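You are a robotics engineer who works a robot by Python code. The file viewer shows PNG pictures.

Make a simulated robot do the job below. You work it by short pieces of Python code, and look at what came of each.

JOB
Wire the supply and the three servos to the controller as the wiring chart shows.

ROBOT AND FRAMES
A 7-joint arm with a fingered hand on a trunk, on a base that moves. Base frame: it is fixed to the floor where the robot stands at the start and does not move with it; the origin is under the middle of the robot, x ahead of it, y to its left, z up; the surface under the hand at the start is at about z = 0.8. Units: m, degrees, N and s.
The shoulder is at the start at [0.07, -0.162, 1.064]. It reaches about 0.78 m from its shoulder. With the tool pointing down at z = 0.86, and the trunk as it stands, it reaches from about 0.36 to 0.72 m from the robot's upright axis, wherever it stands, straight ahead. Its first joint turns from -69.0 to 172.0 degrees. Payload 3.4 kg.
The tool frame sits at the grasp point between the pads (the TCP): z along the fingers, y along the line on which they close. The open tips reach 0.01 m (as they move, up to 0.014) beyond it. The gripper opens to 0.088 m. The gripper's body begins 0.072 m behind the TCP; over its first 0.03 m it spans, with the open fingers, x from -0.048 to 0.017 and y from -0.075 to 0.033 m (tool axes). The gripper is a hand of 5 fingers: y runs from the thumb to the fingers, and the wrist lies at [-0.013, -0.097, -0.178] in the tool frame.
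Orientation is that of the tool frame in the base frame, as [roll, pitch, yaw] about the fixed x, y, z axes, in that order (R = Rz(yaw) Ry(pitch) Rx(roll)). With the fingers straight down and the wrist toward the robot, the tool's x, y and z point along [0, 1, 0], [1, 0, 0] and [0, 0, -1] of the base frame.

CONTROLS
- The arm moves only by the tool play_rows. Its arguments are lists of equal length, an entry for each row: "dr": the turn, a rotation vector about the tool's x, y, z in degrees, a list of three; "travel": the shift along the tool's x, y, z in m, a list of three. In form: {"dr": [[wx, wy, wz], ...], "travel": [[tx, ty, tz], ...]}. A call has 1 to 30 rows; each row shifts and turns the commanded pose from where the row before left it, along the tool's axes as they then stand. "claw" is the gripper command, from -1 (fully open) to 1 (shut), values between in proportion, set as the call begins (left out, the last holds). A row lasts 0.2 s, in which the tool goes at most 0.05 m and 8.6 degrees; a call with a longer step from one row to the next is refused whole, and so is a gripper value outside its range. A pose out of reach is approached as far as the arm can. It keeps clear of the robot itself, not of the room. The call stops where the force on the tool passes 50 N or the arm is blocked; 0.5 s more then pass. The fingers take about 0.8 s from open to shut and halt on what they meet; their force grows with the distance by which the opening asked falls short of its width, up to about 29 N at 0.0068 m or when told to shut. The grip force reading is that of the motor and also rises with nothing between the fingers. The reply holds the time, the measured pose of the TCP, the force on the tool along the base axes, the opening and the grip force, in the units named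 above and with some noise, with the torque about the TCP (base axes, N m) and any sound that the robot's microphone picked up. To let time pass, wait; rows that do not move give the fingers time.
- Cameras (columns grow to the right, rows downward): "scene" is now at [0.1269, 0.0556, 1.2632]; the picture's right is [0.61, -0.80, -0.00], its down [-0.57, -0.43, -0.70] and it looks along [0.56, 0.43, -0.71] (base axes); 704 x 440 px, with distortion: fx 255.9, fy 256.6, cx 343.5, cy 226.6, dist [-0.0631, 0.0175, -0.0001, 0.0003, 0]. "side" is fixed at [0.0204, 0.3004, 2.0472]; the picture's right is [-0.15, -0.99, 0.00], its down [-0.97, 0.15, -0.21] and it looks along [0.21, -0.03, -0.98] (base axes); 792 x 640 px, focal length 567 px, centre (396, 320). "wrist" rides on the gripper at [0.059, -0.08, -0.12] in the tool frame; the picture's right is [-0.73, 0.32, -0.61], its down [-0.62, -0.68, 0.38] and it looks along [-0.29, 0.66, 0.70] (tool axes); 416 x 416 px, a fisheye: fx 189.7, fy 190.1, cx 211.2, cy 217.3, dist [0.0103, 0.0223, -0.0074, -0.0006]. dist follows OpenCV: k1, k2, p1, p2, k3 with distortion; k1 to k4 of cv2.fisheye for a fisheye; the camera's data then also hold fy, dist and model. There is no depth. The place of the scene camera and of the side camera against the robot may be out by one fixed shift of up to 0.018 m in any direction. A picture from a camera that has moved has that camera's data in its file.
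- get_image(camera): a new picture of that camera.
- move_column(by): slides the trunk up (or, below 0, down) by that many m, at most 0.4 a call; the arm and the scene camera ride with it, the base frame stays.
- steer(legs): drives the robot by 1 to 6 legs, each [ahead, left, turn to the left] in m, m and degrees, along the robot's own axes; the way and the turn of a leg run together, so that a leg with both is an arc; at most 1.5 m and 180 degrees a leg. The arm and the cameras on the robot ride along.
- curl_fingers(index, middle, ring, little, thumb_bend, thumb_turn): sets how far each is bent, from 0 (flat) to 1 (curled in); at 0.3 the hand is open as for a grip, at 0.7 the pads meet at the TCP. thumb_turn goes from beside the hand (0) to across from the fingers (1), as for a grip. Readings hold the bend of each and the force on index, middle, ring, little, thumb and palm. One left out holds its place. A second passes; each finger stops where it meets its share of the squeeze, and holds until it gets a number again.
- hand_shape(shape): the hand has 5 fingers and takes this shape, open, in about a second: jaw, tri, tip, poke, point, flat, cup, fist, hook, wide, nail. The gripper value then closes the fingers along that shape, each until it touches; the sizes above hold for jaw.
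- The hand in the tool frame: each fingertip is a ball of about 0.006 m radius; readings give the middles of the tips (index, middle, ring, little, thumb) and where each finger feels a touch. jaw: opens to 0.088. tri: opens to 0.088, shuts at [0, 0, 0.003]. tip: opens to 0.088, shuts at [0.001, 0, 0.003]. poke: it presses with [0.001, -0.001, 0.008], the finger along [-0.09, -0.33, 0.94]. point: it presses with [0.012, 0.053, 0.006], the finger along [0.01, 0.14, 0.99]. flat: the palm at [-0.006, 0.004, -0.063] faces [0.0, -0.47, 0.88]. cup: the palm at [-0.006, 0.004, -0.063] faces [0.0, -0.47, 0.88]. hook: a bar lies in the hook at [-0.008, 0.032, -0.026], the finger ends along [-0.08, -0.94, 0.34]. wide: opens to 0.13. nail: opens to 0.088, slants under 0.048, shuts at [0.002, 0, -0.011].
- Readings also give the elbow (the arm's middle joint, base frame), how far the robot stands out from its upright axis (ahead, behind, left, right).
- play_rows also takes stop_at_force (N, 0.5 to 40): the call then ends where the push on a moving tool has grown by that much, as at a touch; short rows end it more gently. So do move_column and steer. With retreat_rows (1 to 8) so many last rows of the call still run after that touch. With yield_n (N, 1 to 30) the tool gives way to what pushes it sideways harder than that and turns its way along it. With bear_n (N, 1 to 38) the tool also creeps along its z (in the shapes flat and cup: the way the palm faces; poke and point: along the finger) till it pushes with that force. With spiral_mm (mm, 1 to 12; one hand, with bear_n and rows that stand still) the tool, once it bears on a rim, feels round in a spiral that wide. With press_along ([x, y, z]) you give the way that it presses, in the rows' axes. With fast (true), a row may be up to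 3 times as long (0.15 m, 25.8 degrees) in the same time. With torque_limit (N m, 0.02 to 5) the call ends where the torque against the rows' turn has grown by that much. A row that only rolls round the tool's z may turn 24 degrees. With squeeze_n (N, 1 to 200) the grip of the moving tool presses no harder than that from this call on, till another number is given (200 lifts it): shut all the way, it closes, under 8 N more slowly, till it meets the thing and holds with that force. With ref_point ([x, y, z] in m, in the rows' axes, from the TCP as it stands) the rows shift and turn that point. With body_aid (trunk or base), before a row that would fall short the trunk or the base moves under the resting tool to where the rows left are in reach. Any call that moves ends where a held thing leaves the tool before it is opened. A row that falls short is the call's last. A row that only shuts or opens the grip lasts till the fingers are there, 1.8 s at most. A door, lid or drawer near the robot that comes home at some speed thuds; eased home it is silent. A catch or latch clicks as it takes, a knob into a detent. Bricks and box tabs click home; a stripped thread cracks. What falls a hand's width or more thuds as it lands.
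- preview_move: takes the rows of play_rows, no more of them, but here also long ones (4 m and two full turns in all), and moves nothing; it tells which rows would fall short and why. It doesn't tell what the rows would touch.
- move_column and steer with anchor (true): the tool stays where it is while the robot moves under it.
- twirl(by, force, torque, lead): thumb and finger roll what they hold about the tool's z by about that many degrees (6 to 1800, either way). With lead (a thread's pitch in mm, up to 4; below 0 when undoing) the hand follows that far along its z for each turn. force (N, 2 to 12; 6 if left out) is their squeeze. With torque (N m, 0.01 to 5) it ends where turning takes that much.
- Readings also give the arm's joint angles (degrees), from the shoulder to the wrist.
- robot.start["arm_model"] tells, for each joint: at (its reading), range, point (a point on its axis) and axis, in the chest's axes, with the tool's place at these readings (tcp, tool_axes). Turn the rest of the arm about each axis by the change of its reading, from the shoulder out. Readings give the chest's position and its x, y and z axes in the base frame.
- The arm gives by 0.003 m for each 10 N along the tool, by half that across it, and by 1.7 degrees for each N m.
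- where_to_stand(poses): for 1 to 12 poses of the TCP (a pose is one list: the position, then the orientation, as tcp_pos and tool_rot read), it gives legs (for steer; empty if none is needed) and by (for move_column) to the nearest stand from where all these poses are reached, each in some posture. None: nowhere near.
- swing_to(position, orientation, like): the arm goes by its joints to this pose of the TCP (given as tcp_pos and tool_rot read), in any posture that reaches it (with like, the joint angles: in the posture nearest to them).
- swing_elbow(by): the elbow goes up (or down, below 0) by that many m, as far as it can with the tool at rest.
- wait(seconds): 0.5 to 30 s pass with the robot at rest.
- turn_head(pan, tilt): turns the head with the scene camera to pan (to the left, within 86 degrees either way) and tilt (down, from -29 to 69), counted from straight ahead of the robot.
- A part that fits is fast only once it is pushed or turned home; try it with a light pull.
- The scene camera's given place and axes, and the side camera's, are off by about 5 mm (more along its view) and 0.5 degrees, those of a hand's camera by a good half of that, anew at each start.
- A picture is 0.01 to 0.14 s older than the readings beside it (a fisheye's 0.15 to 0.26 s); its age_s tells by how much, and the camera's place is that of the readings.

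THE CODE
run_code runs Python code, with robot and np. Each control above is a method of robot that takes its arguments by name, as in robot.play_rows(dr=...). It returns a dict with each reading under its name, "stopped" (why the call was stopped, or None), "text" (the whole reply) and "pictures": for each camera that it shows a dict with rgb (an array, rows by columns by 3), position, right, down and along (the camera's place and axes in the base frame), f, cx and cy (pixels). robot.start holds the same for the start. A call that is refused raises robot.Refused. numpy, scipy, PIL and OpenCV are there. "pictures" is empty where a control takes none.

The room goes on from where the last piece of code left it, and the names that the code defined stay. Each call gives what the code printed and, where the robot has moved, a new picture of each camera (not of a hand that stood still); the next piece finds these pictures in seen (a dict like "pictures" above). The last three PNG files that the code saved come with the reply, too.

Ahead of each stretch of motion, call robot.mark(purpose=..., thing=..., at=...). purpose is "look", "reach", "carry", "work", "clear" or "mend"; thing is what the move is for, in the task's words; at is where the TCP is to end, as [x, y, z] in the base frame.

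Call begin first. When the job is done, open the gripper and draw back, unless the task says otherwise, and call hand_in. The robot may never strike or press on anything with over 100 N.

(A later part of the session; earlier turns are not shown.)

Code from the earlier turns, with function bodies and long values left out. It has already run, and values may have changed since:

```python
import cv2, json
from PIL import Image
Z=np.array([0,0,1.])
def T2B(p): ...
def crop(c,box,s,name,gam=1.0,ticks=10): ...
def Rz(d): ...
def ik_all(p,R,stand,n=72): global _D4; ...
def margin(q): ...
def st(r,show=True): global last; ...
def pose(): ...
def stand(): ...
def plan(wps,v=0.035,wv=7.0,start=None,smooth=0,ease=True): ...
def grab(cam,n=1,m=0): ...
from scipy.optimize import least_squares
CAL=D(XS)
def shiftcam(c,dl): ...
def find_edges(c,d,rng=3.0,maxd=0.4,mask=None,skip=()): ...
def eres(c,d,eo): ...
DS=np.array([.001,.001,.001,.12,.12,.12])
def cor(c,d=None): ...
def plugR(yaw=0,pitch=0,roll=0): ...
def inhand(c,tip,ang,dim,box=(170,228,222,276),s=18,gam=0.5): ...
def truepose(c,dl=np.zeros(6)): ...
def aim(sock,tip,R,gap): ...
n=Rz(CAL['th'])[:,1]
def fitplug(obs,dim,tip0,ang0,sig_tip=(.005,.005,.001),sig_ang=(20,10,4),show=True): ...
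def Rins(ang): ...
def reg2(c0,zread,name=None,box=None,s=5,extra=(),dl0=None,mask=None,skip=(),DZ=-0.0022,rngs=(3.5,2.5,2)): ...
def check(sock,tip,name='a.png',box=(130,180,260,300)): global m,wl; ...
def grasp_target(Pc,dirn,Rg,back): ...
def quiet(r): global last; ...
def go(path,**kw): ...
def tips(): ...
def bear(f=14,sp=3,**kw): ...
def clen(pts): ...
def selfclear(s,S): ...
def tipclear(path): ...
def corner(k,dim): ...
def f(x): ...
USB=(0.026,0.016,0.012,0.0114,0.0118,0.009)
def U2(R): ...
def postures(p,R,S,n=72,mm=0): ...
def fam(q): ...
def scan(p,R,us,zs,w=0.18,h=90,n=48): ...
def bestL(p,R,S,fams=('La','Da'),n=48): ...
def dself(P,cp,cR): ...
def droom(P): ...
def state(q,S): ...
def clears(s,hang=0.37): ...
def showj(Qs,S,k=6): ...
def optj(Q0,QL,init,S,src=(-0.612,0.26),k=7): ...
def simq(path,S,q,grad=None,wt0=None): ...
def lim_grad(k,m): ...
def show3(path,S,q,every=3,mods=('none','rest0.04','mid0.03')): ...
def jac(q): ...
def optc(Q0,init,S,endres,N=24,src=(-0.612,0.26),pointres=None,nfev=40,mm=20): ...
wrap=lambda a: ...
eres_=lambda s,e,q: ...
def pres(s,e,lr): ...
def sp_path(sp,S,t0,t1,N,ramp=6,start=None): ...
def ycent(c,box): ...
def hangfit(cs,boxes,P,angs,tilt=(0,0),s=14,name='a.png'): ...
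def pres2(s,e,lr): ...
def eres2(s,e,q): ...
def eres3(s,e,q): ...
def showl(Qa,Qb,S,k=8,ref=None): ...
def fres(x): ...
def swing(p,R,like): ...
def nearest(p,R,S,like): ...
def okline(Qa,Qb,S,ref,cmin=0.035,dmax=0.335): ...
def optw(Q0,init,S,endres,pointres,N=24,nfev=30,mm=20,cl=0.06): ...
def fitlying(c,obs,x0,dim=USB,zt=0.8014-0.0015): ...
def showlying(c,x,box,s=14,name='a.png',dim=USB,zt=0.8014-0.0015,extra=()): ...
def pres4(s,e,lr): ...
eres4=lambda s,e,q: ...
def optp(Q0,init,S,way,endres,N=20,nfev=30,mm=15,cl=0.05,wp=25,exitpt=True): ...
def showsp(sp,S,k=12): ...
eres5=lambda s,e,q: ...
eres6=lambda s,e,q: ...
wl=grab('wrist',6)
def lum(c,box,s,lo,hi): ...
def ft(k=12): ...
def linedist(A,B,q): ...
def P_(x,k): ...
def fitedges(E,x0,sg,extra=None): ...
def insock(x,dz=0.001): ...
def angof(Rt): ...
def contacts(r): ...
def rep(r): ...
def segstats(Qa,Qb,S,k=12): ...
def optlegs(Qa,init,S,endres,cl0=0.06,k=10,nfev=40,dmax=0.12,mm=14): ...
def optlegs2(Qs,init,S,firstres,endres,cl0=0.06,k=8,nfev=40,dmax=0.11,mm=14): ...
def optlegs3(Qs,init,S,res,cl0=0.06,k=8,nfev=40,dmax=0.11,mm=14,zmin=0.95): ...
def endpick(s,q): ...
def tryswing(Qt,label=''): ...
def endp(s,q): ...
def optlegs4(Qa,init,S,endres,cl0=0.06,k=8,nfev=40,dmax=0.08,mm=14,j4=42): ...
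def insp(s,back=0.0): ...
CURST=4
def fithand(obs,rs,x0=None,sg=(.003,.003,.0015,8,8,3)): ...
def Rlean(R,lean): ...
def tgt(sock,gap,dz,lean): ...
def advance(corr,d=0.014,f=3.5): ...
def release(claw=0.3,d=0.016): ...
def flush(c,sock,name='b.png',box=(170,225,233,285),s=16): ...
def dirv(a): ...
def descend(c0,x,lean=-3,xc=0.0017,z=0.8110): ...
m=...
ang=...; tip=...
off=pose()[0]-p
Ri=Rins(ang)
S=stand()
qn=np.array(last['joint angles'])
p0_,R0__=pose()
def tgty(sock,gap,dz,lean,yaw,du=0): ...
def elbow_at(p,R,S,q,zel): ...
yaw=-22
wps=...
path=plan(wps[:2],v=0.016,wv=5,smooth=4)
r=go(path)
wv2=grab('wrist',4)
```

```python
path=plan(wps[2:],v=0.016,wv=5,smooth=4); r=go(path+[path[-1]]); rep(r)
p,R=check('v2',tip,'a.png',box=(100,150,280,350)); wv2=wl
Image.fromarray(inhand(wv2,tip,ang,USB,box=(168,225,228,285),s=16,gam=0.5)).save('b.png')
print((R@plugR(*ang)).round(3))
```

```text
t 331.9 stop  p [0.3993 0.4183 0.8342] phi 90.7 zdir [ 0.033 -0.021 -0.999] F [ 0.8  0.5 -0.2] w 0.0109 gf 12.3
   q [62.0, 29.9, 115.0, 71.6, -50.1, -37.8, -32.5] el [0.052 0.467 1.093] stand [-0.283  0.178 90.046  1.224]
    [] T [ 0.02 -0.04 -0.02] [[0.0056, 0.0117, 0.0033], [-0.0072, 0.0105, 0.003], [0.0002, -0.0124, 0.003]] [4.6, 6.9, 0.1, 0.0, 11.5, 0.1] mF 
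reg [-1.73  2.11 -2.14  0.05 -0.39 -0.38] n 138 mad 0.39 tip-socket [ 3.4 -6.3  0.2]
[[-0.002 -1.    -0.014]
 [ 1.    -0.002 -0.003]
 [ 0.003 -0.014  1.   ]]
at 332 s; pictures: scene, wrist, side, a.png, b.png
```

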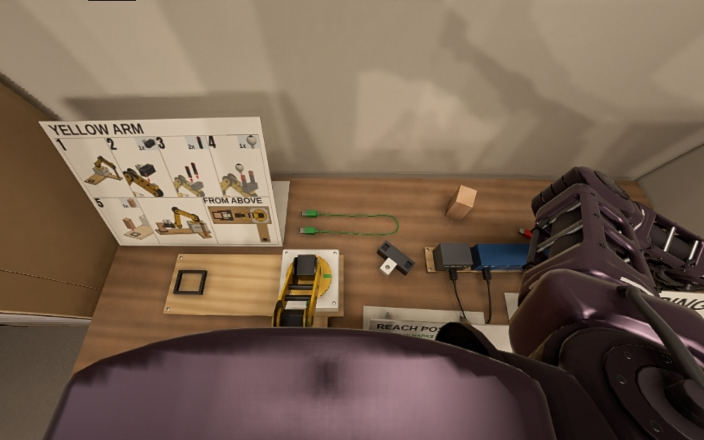

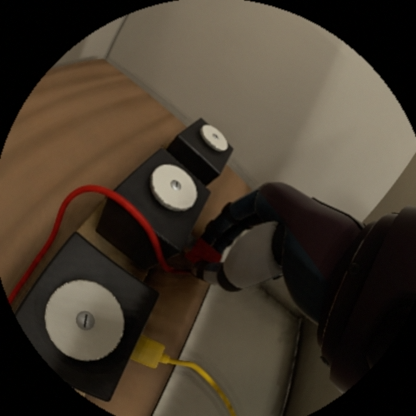

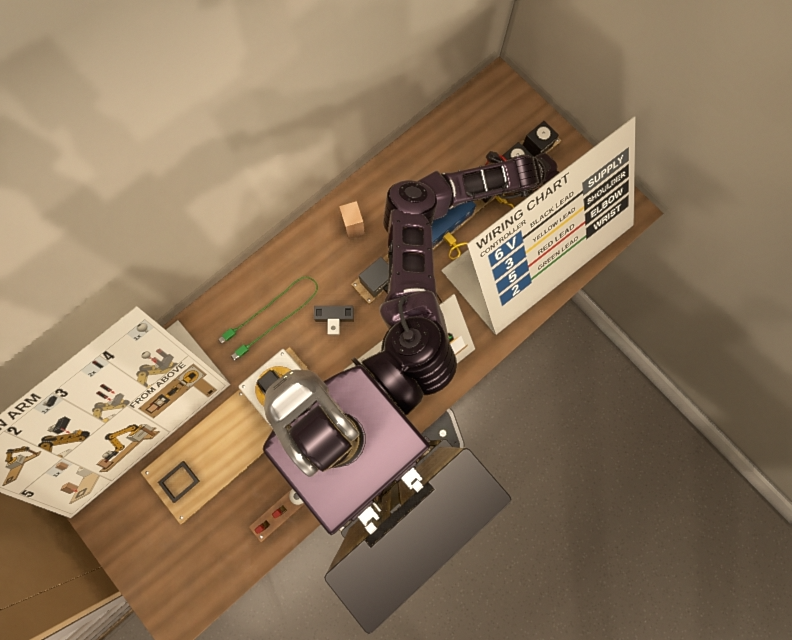

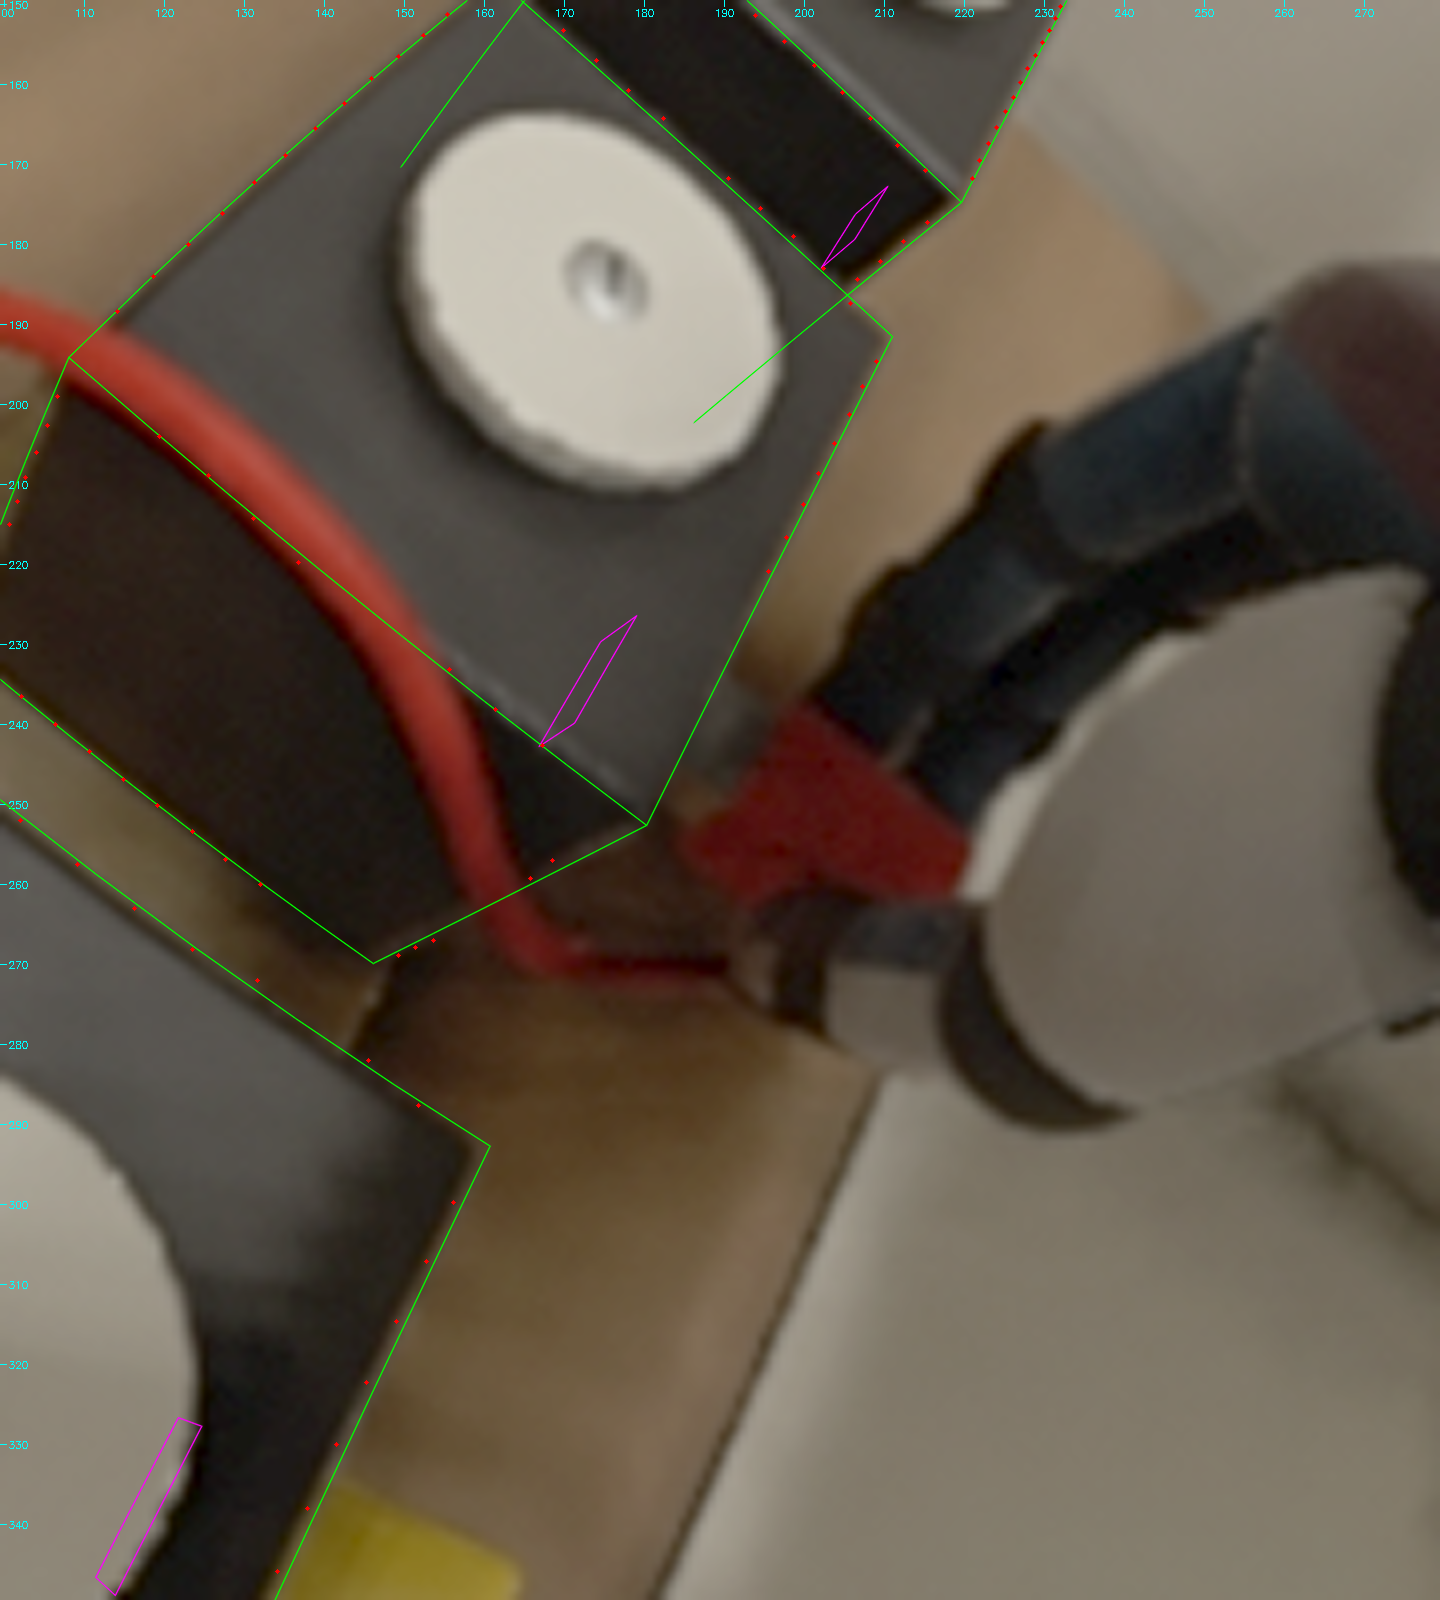

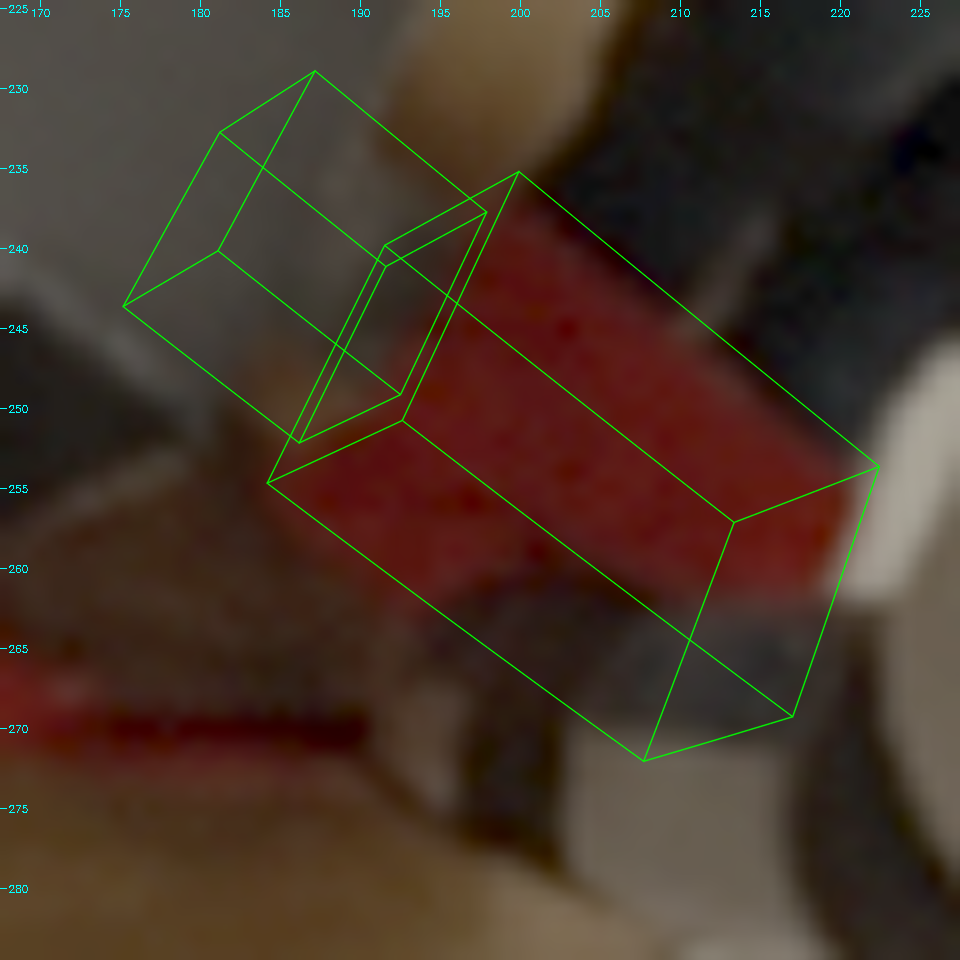

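```python
robot.mark(purpose='work',thing='red plug into the ELBOW servo',at=T2B(insp('v2')).tolist())
tip=tip+[0,-0.0006,0]
r=advance([-0.0028,0,0.0008],d=0.015); rep(r)
p,R=check('v2',tip,'a.png',box=(140,190,250,300)); wv3=wl
Image.fromarray(inhand(wv3,tip,ang,USB,box=(168,225,228,285),s=16,gam=0.5)).save('b.png')
```

```text
t 333.6 stop stopped in row 6: the force on the tool  p [0.3959 0.4248 0.8356] phi 90.7 zdir [ 0.033 -0.021 -0.999] F [-0.6 -0.7 -0.1] w 0.0113 gf 12.3
   q [62.6, 29.1, 114.5, 71.9, -51.0, -37.5, -31.5] el [0.049 0.468 1.096] stand [-0.283  0.177 90.055  1.224]
    [] T [0.02 0.03 0.  ] [[0.0056, 0.0117, 0.0033], [-0.0075, 0.0126, 0.0033], [-0.0019, -0.0117, 0.0023]] [4.7, 7.0, 0.0, 0.0, 11.4, 0.0] mF 
reg [-1.16  1.58 -2.73  0.05 -0.04 -0.12] n 127 mad 0.28 tip-socket [-0.5 -0.1  1.6]
at 334 s; pictures: scene, wrist, side, a.png, b.png
```

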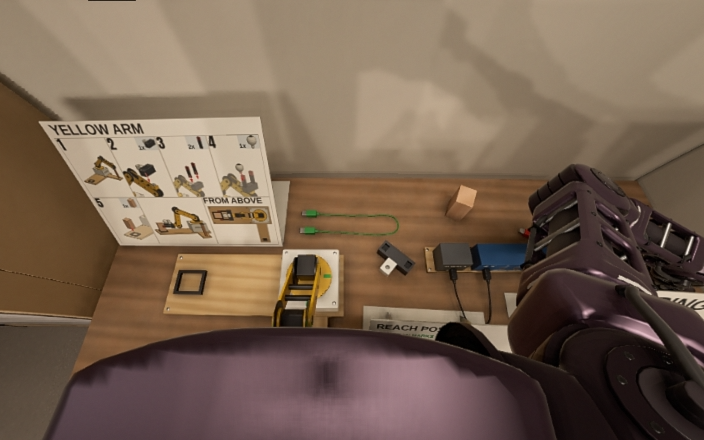

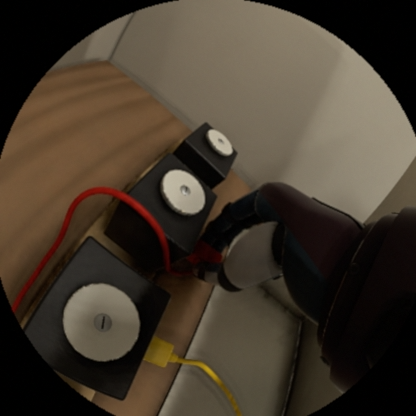

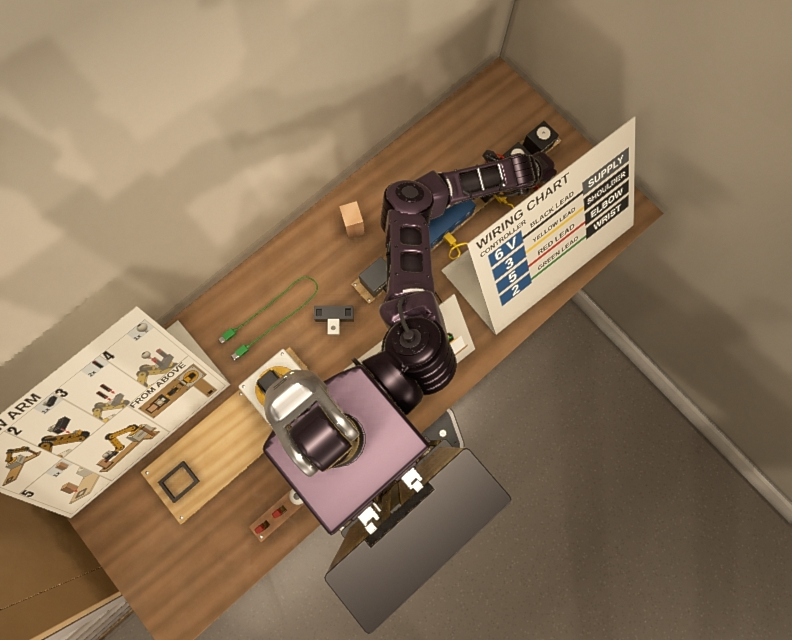

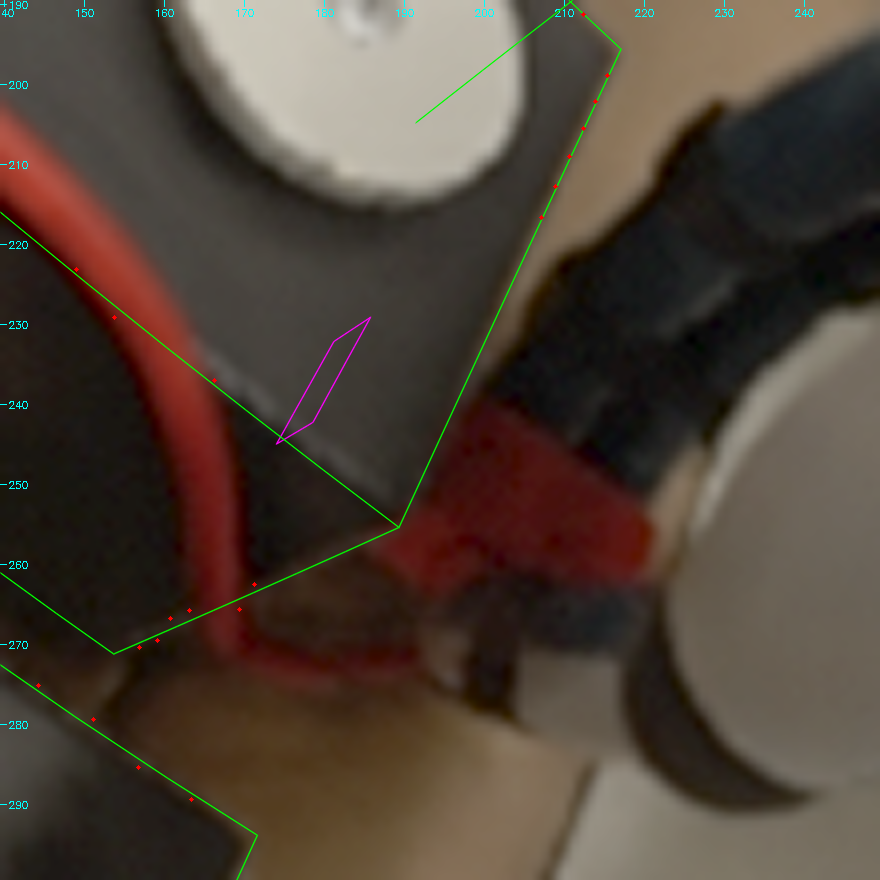

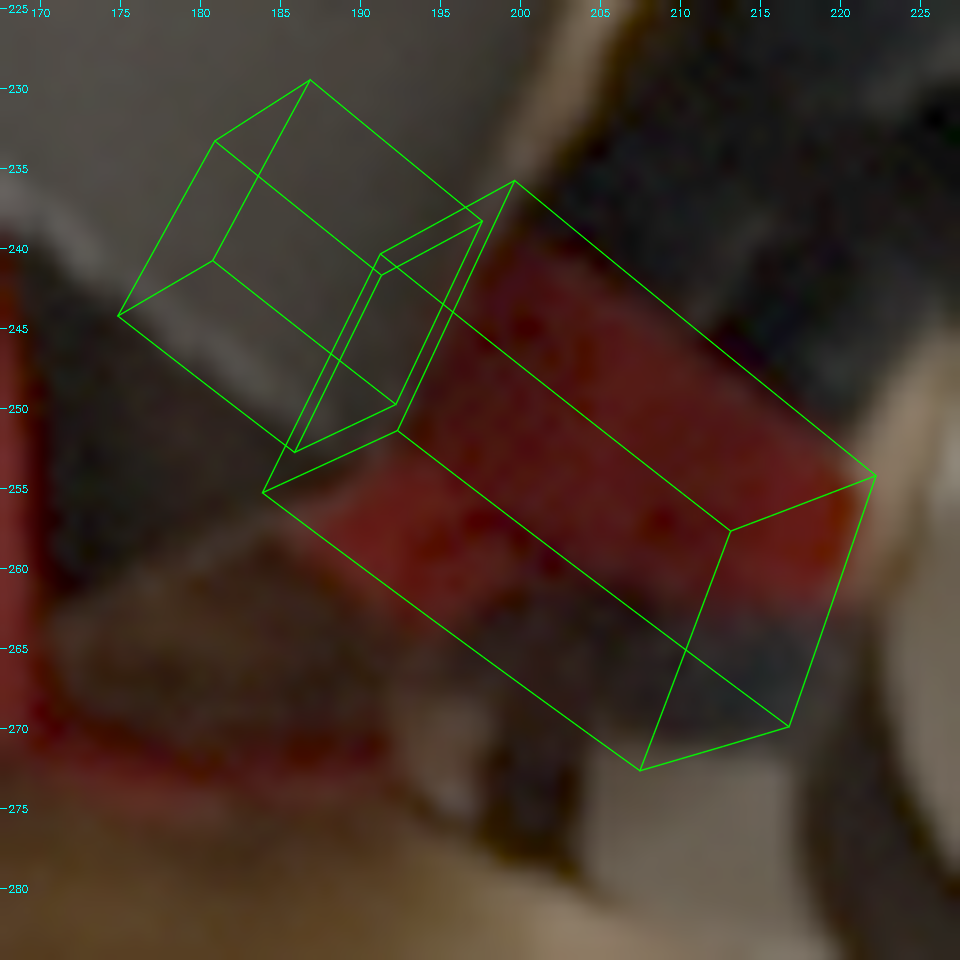

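```python
wl=grab('wrist',12); wl['st']=CURST
def red(c,box,s):
    x0,y0,x1,y1=box; a=c['rgb'][y0:y1,x0:x1].astype(np.float32); g=a[...,0]-0.5*(a[...,1]+a[...,2])
    g=cv2.resize(g,None,fx=s,fy=s,interpolation=cv2.INTER_CUBIC); im=np.dstack([(255*np.clip(g/g.max(),0,1)).astype(np.uint8)]*3).copy()
    t=dict(c); t['rgb']=np.zeros_like(c['rgb']); tk=crop(t,box,s,None,ticks=5); return np.maximum(im,tk)
bx=(178,228,228,270)
a=np.hstack([red(wv2,bx,18),red(wl,bx,18)])
b=np.hstack([np.dstack([lum(c,bx,18,8,60)]*3) for c in (wv2,wl)])
Image.fromarray(np.vstack([a,b])).save('a.png')
print(last['touch'])
```

```text
[[0.0063, 0.008, 0.0027], [-0.0069, 0.0075, 0.002], None, None, [-0.0009, -0.0076, 0.0033]]
at 334 s; pictures: a.png
```

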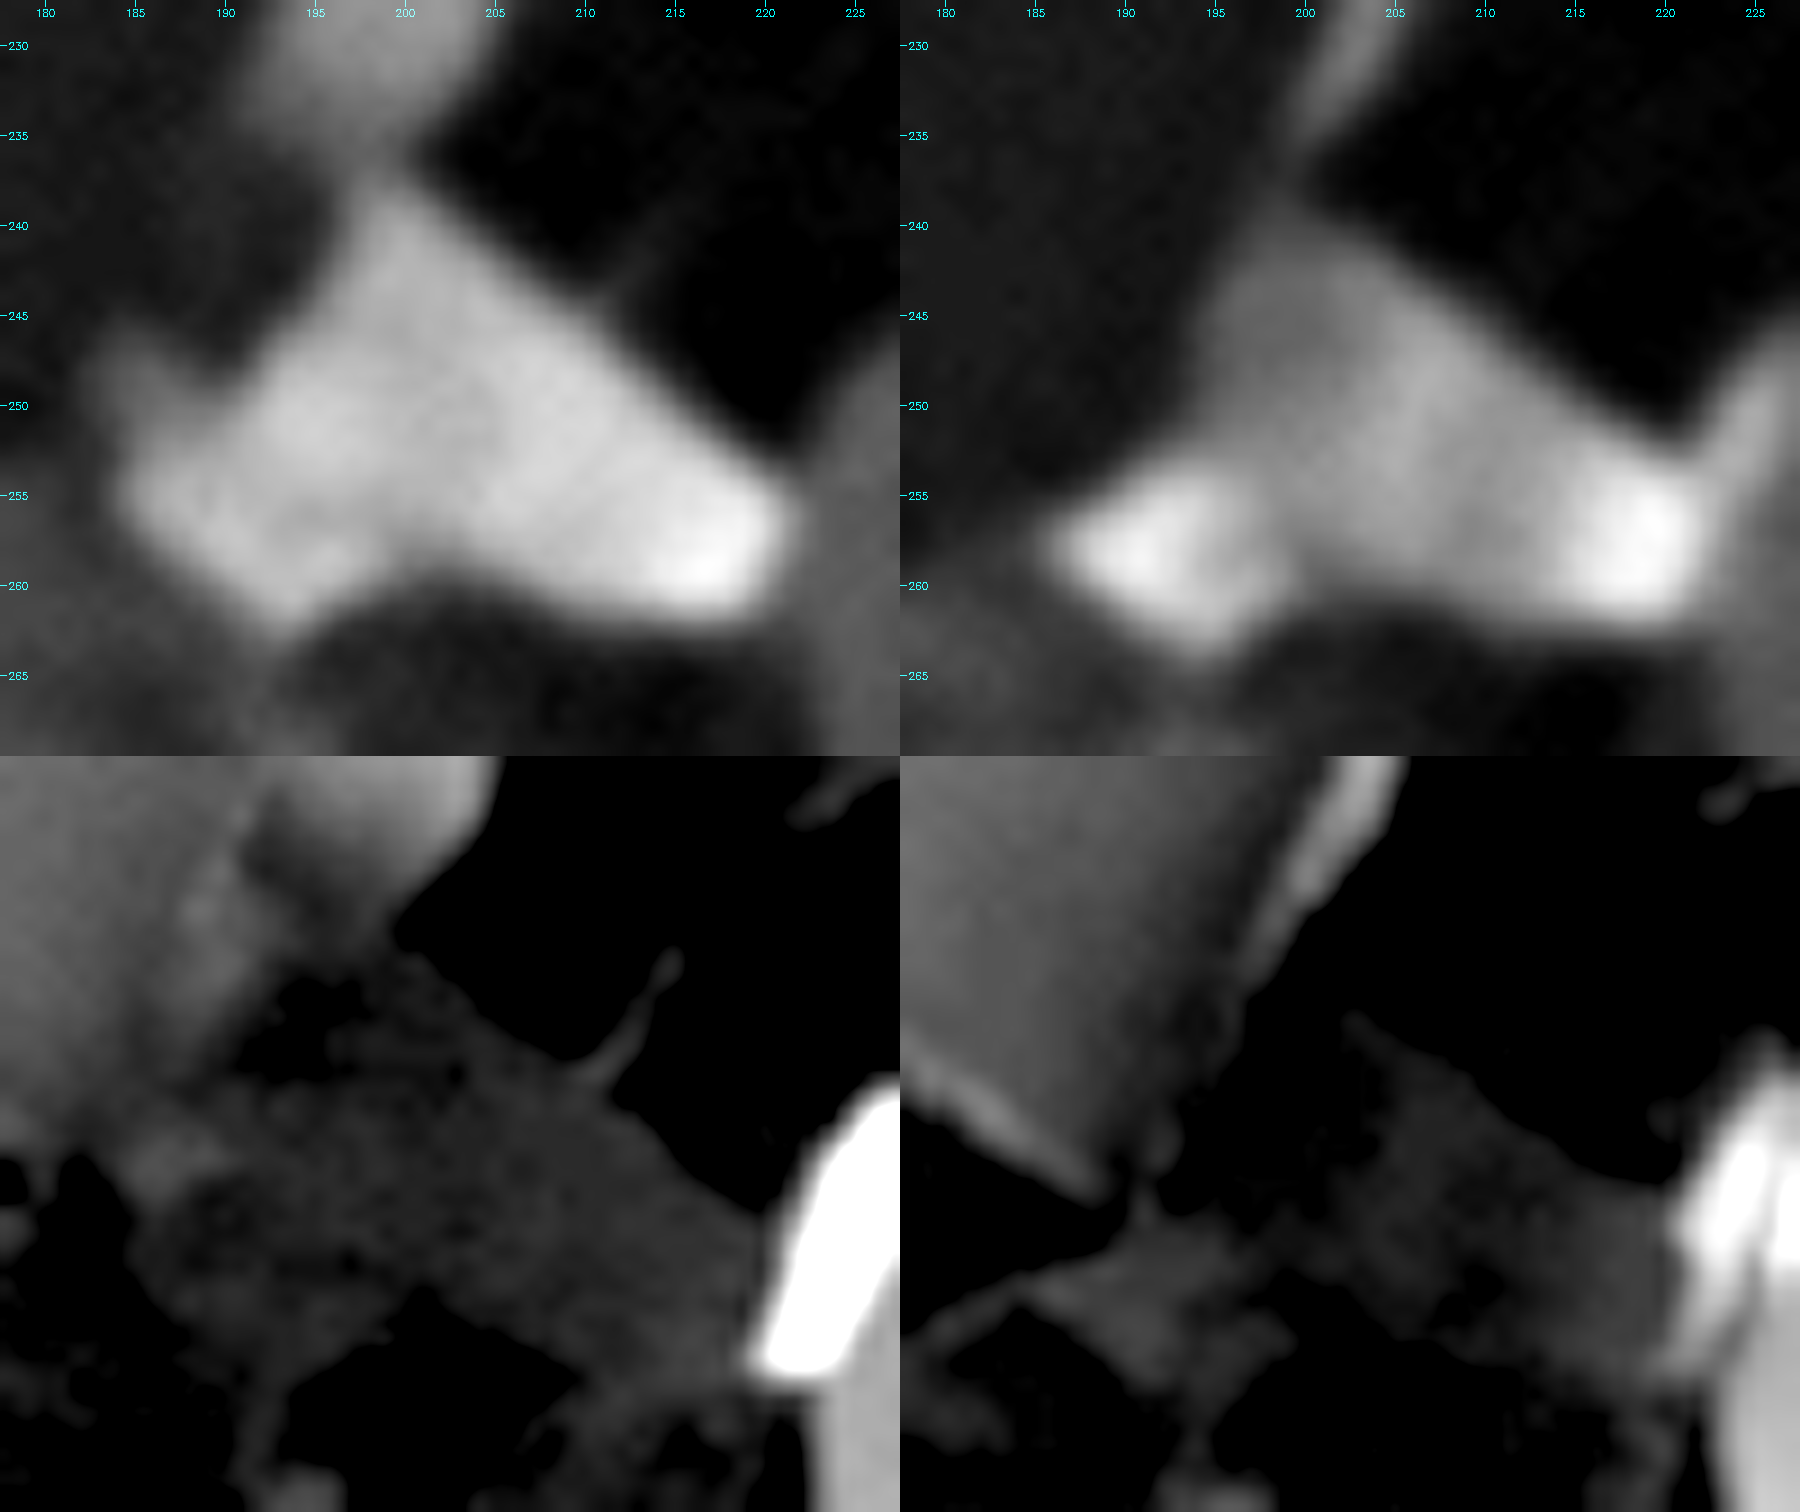

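```python
r=bear(5,0,k=5); rep(r)
p,R=check('v2',tip,'a.png',box=(140,190,250,300)); wv4=wl
Image.fromarray(inhand(wv4,tip,ang,USB,box=(168,225,228,285),s=16,gam=0.5)).save('b.png')
```

```text
t 334.8 stop  p [0.3967 0.4246 0.8357] phi 90.7 zdir [ 0.033 -0.022 -0.999] F [-0.7 -4.9  0.5] w 0.0113 gf 11.8
   q [62.6, 29.2, 114.5, 71.5, -51.5, -37.2, -31.0] el [0.049 0.468 1.096] stand [-0.283  0.176 90.038  1.224]
    None [] ['mean force: [-3.4, -1.48, 0.12]'] [ 0.8 -0.1  0.1] [0.0, 0.03, 0.02]
   tips [0.0056, 0.0117, 0.0033] [-0.0019, -0.0117, 0.0023] touch [[0.006, 0.0074, 0.0027], [-0.0072, 0.0072, 0.0032], None, None, [-0.0009, -0.0078, 0.0028]] [4.3, 6.7, 0.1, 0.0, 11.7, 0.0]
    [] T [-0.03  0.02  0.02] [[0.0056, 0.0117, 0.0033], [-0.0064, 0.0115, 0.0031], [-0.0019, -0.0117, 0.0023]] [4.3, 6.7, 0.1, 0.0, 11.7, 0.0] mF [-0.6 -3.7  0.1]
reg [-1.53  0.92 -2.14  0.02 -0.32 -0.09] n 131 mad 0.38 tip-socket [0.2 0.1 1.5]
at 335 s; pictures: scene, wrist, side, a.png, b.png
```

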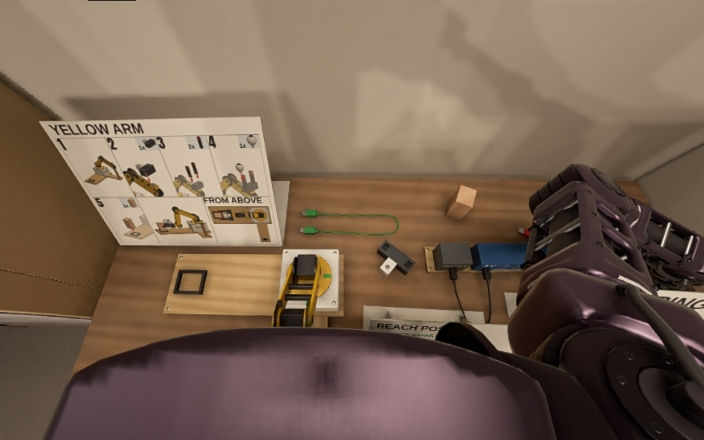

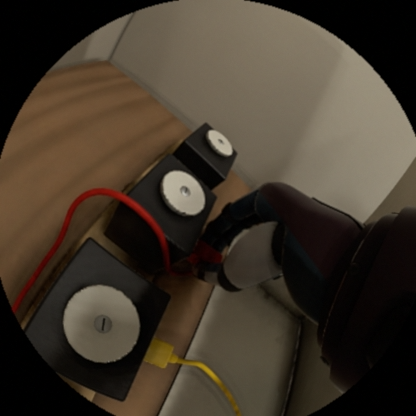

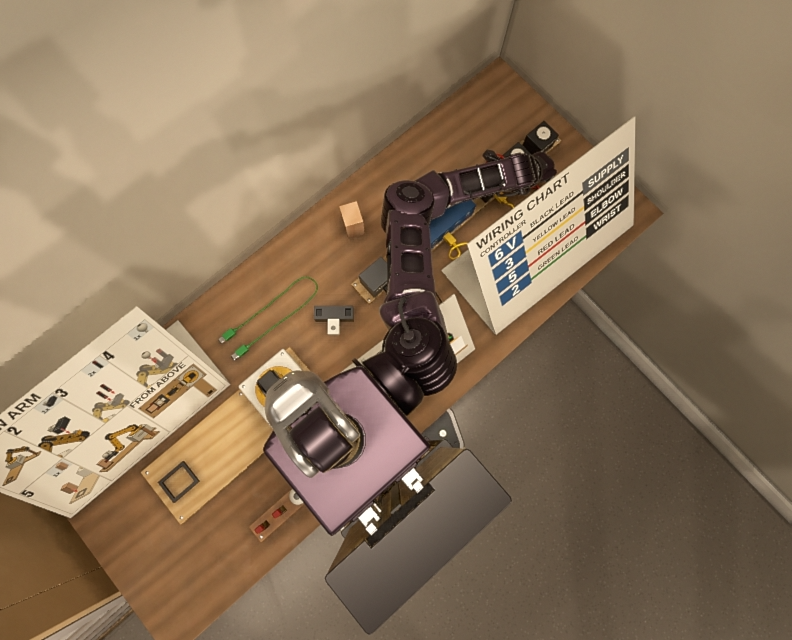

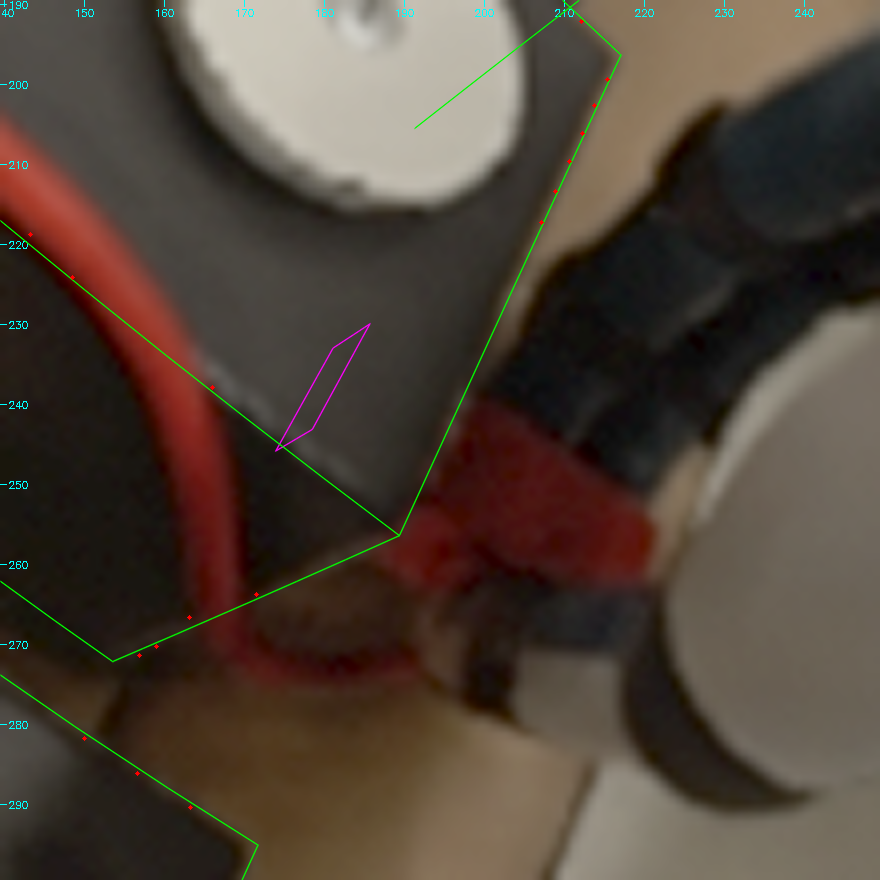

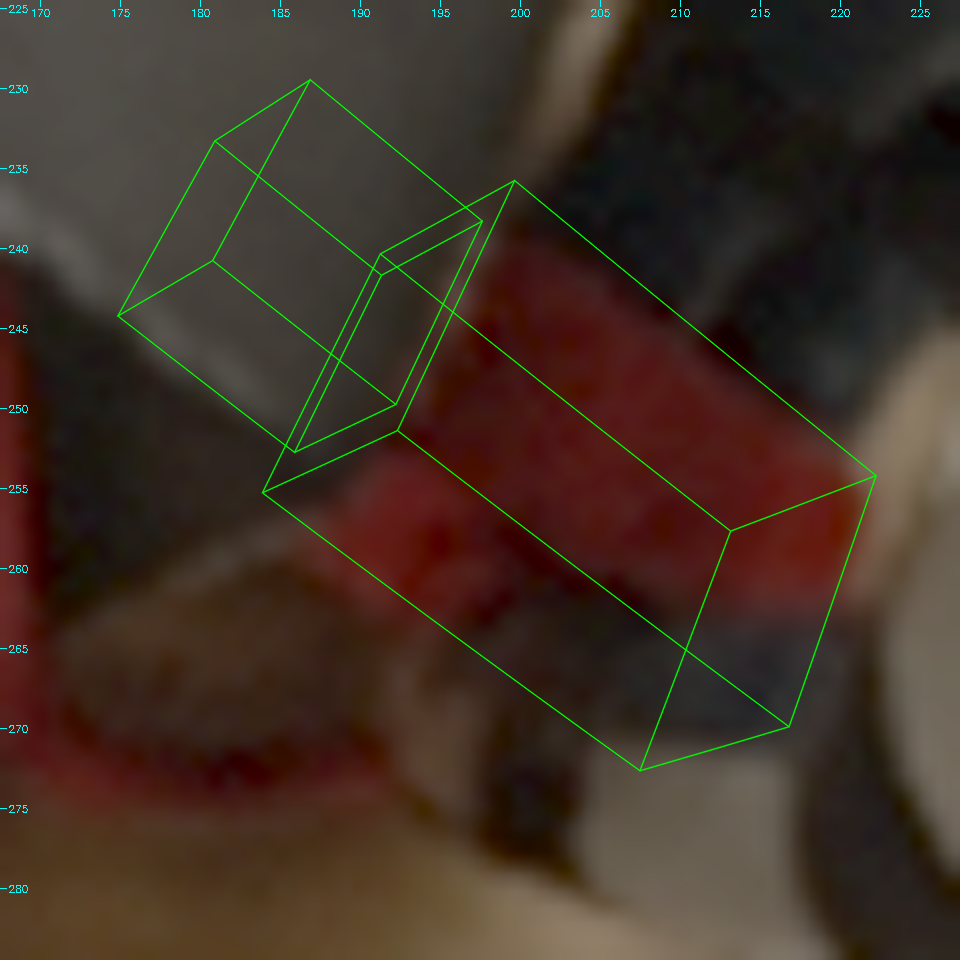

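```python
pre=pose()[0]; pa=(pose()[1].T@n).round(4).tolist()
dr=[[0,0,0.85]]*6+[[0,0,0]]*3; tr=[[0,0,0.00027]]*6+[[0,0,0]]*3
r=robot.play_rows(dr=dr,travel=tr,bear_n=3,press_along=pa); quiet(r); rep(r)
print(((pose()[0]-pre)*1000).round(1))
p,R=check('v2',tip,'a.png',box=(140,190,250,300)); wv5=wl
Image.fromarray(inhand(wv5,tip,ang,USB,box=(168,225,228,285),s=16,gam=0.5)).save('b.png')
```

```text
t 336.9 stop  p [0.3971 0.4228 0.8347] phi 85.7 zdir [ 0.028 -0.023 -0.999] F [-1.3 -3.7  0. ] w 0.0112 gf 12.1
   q [63.9, 29.5, 115.7, 70.1, -58.9, -34.3, -22.1] el [0.048 0.471 1.1  ] stand [-0.283  0.176 90.046  1.224]
    [] T [ 0.   -0.01  0.04] [[0.0068, 0.0114, 0.0026], [-0.0065, 0.0124, 0.0027], [0.0004, -0.0122, 0.0026]] [4.1, 6.4, 0.1, 0.0, 11.2, 0.0] mF [-1.5 -4.   0.6]
[ 0.4 -1.8 -1. ]
reg [-0.76  1.04 -2.46  0.    0.32 -0.38] n 122 mad 0.31 tip-socket [ 2.1 -0.7 -0. ]
at 337 s; pictures: scene, wrist, side, a.png, b.png
```

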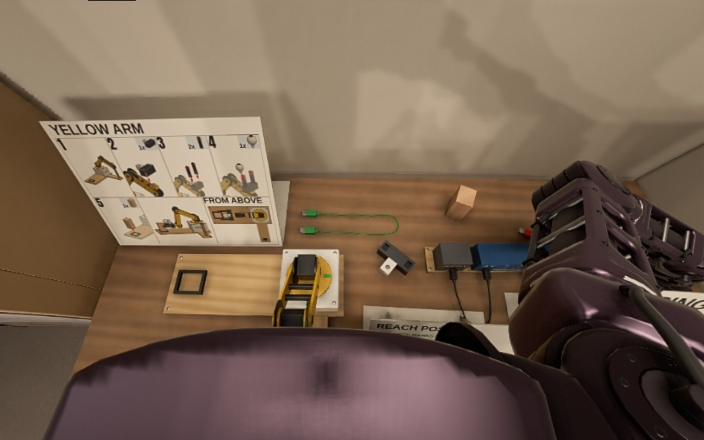

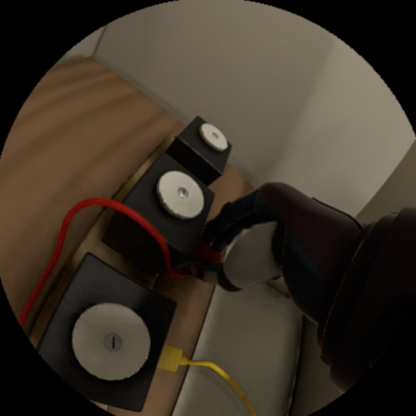

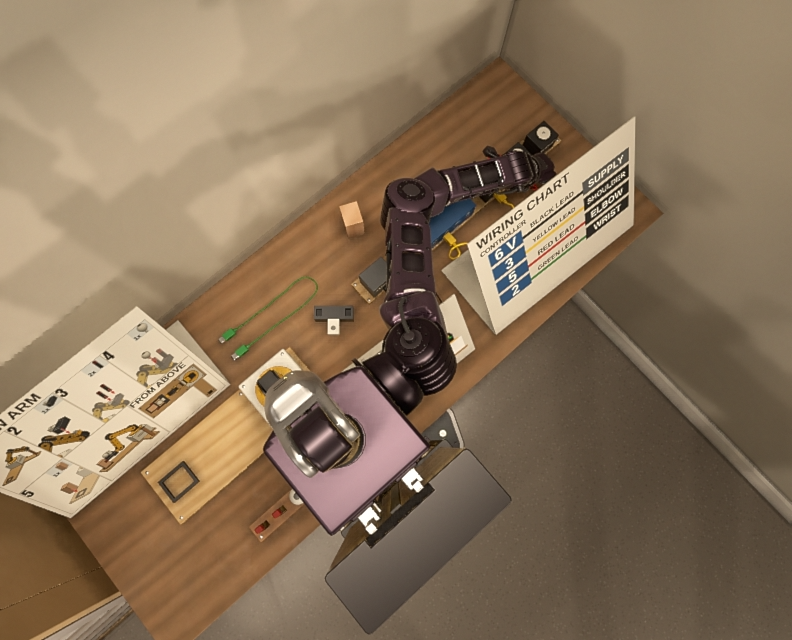

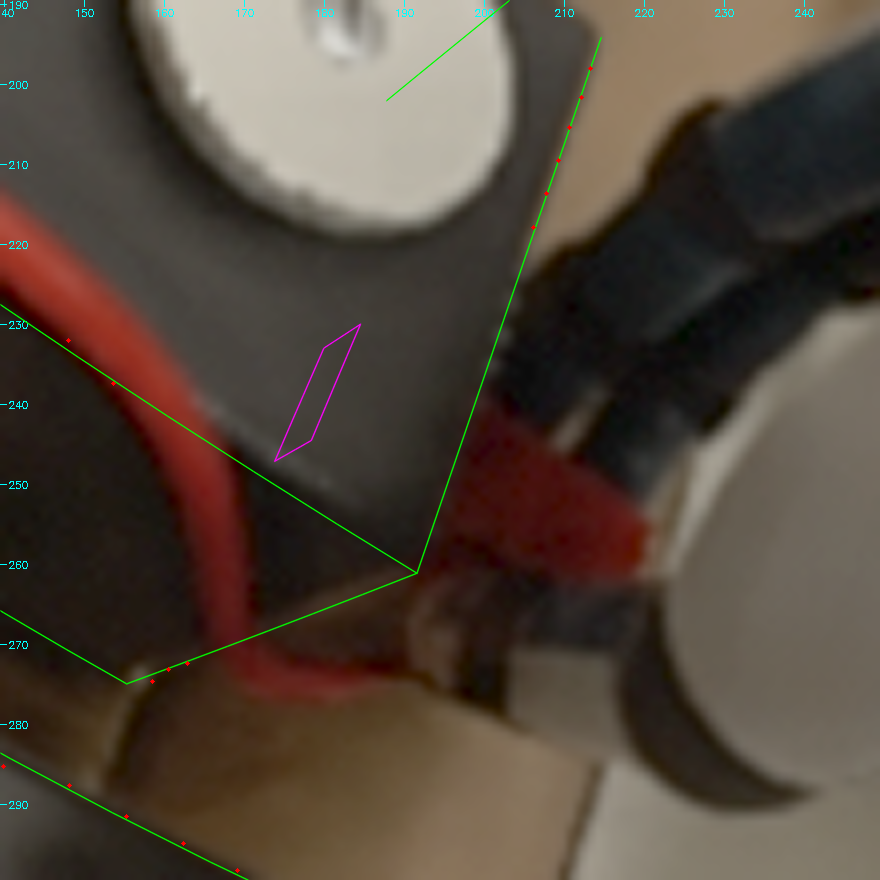

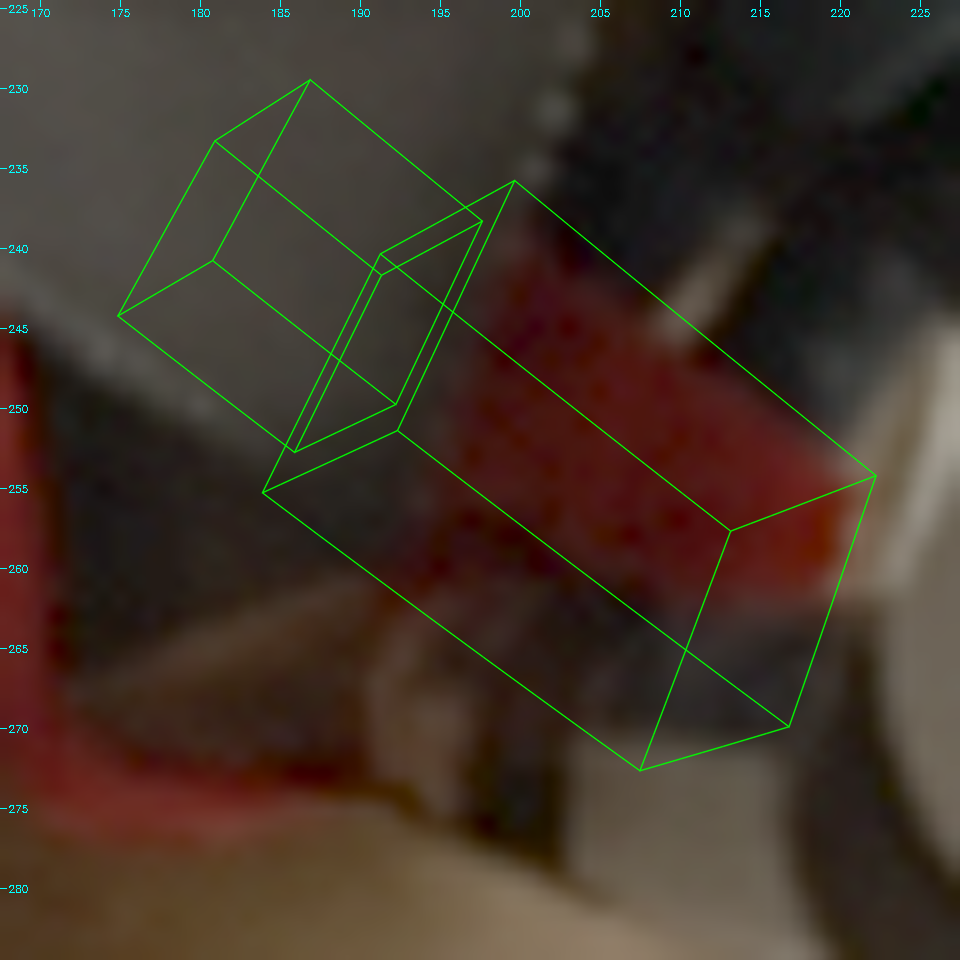

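```python
def regfree(c0,dl0,skip=()):
    c=cor(c0); dl=np.array(dl0,float); sg=np.array([.003,.003,.003,.1,.1,.1])
    for rng in (3,2,2):
        eo=find_edges(shiftcam(c,dl),CAL,rng,skip=skip)
        def f(x):
            r,w=eres(shiftcam(c,x),CAL,eo); return np.r_[r*w,(x-[0,0,-0.002,0,0,0])/sg]
        s=least_squares(f,dl,x_scale=DS,loss='soft_l1',f_scale=1.5); dl=s.x
    e=np.sqrt(np.diag(np.linalg.inv(s.jac.T@s.jac))); p,R=truepose(c0,dl)
    print((dl*[1e3,1e3,1e3,1,1,1]).round(2),(e[:3]*1e3).round(2),'TCP',p.round(4),'raw',truepose(c0)[0].round(4),len(eo)); return p,R
for nm in ['wl_k','wv6','wv','wv2','wv3','wv4','wv5']:
    print(nm,end=' '); regfree(globals()[nm],m['dl'])
w12=grab('wrist',16); w12['st']=CURST
a=np.hstack([red(wv2,bx,18),red(w12,bx,18)])
b=np.hstack([np.dstack([lum(c,bx,18,8,60)]*3) for c in (wv2,w12)])
Image.fromarray(np.vstack([a,b])).save('a.png')
```

```text
wl_k [-2.85  1.21 -2.79  0.02 -0.21 -0.03] [0.64 0.2  0.35] TCP [0.1576 0.4318 0.8329] raw [0.1601 0.4306 0.8354] 15
wv6 [-1.77  0.86 -2.61  0.09 -0.25  0.05] [0.14 0.21 0.21] TCP [0.3165 0.4342 0.8339] raw [0.3177 0.4331 0.8362] 19
wv [-2.92  1.35 -3.17 -0.1  -0.06  0.04] [0.32 0.41 0.32] TCP [0.393  0.4526 0.914 ] raw [0.3958 0.4514 0.917 ] 15
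wv2 [-1.47  2.07 -0.88  0.1   0.01 -0.41] [0.15 0.21 0.17] TCP [0.3997 0.4195 0.8331] raw [0.4016 0.4178 0.8341] 16
wv3 [-1.3   1.58 -2.63  0.06 -0.01 -0.12] [0.17 0.18 0.18] TCP [0.3968 0.4257 0.834 ] raw [0.3983 0.4242 0.8367] 16
wv4 [-1.28  1.   -1.51  0.06 -0.08 -0.16] [0.16 0.19 0.19] TCP [0.3974 0.426  0.8341] raw [0.3987 0.4252 0.8356] 16
wv5 [-1.08  1.05 -2.4   0.01  0.26 -0.37] [0.2  0.18 0.23] TCP [0.3971 0.4253 0.8325] raw [0.3991 0.4247 0.8352] 14
at 337 s; pictures: a.png
```

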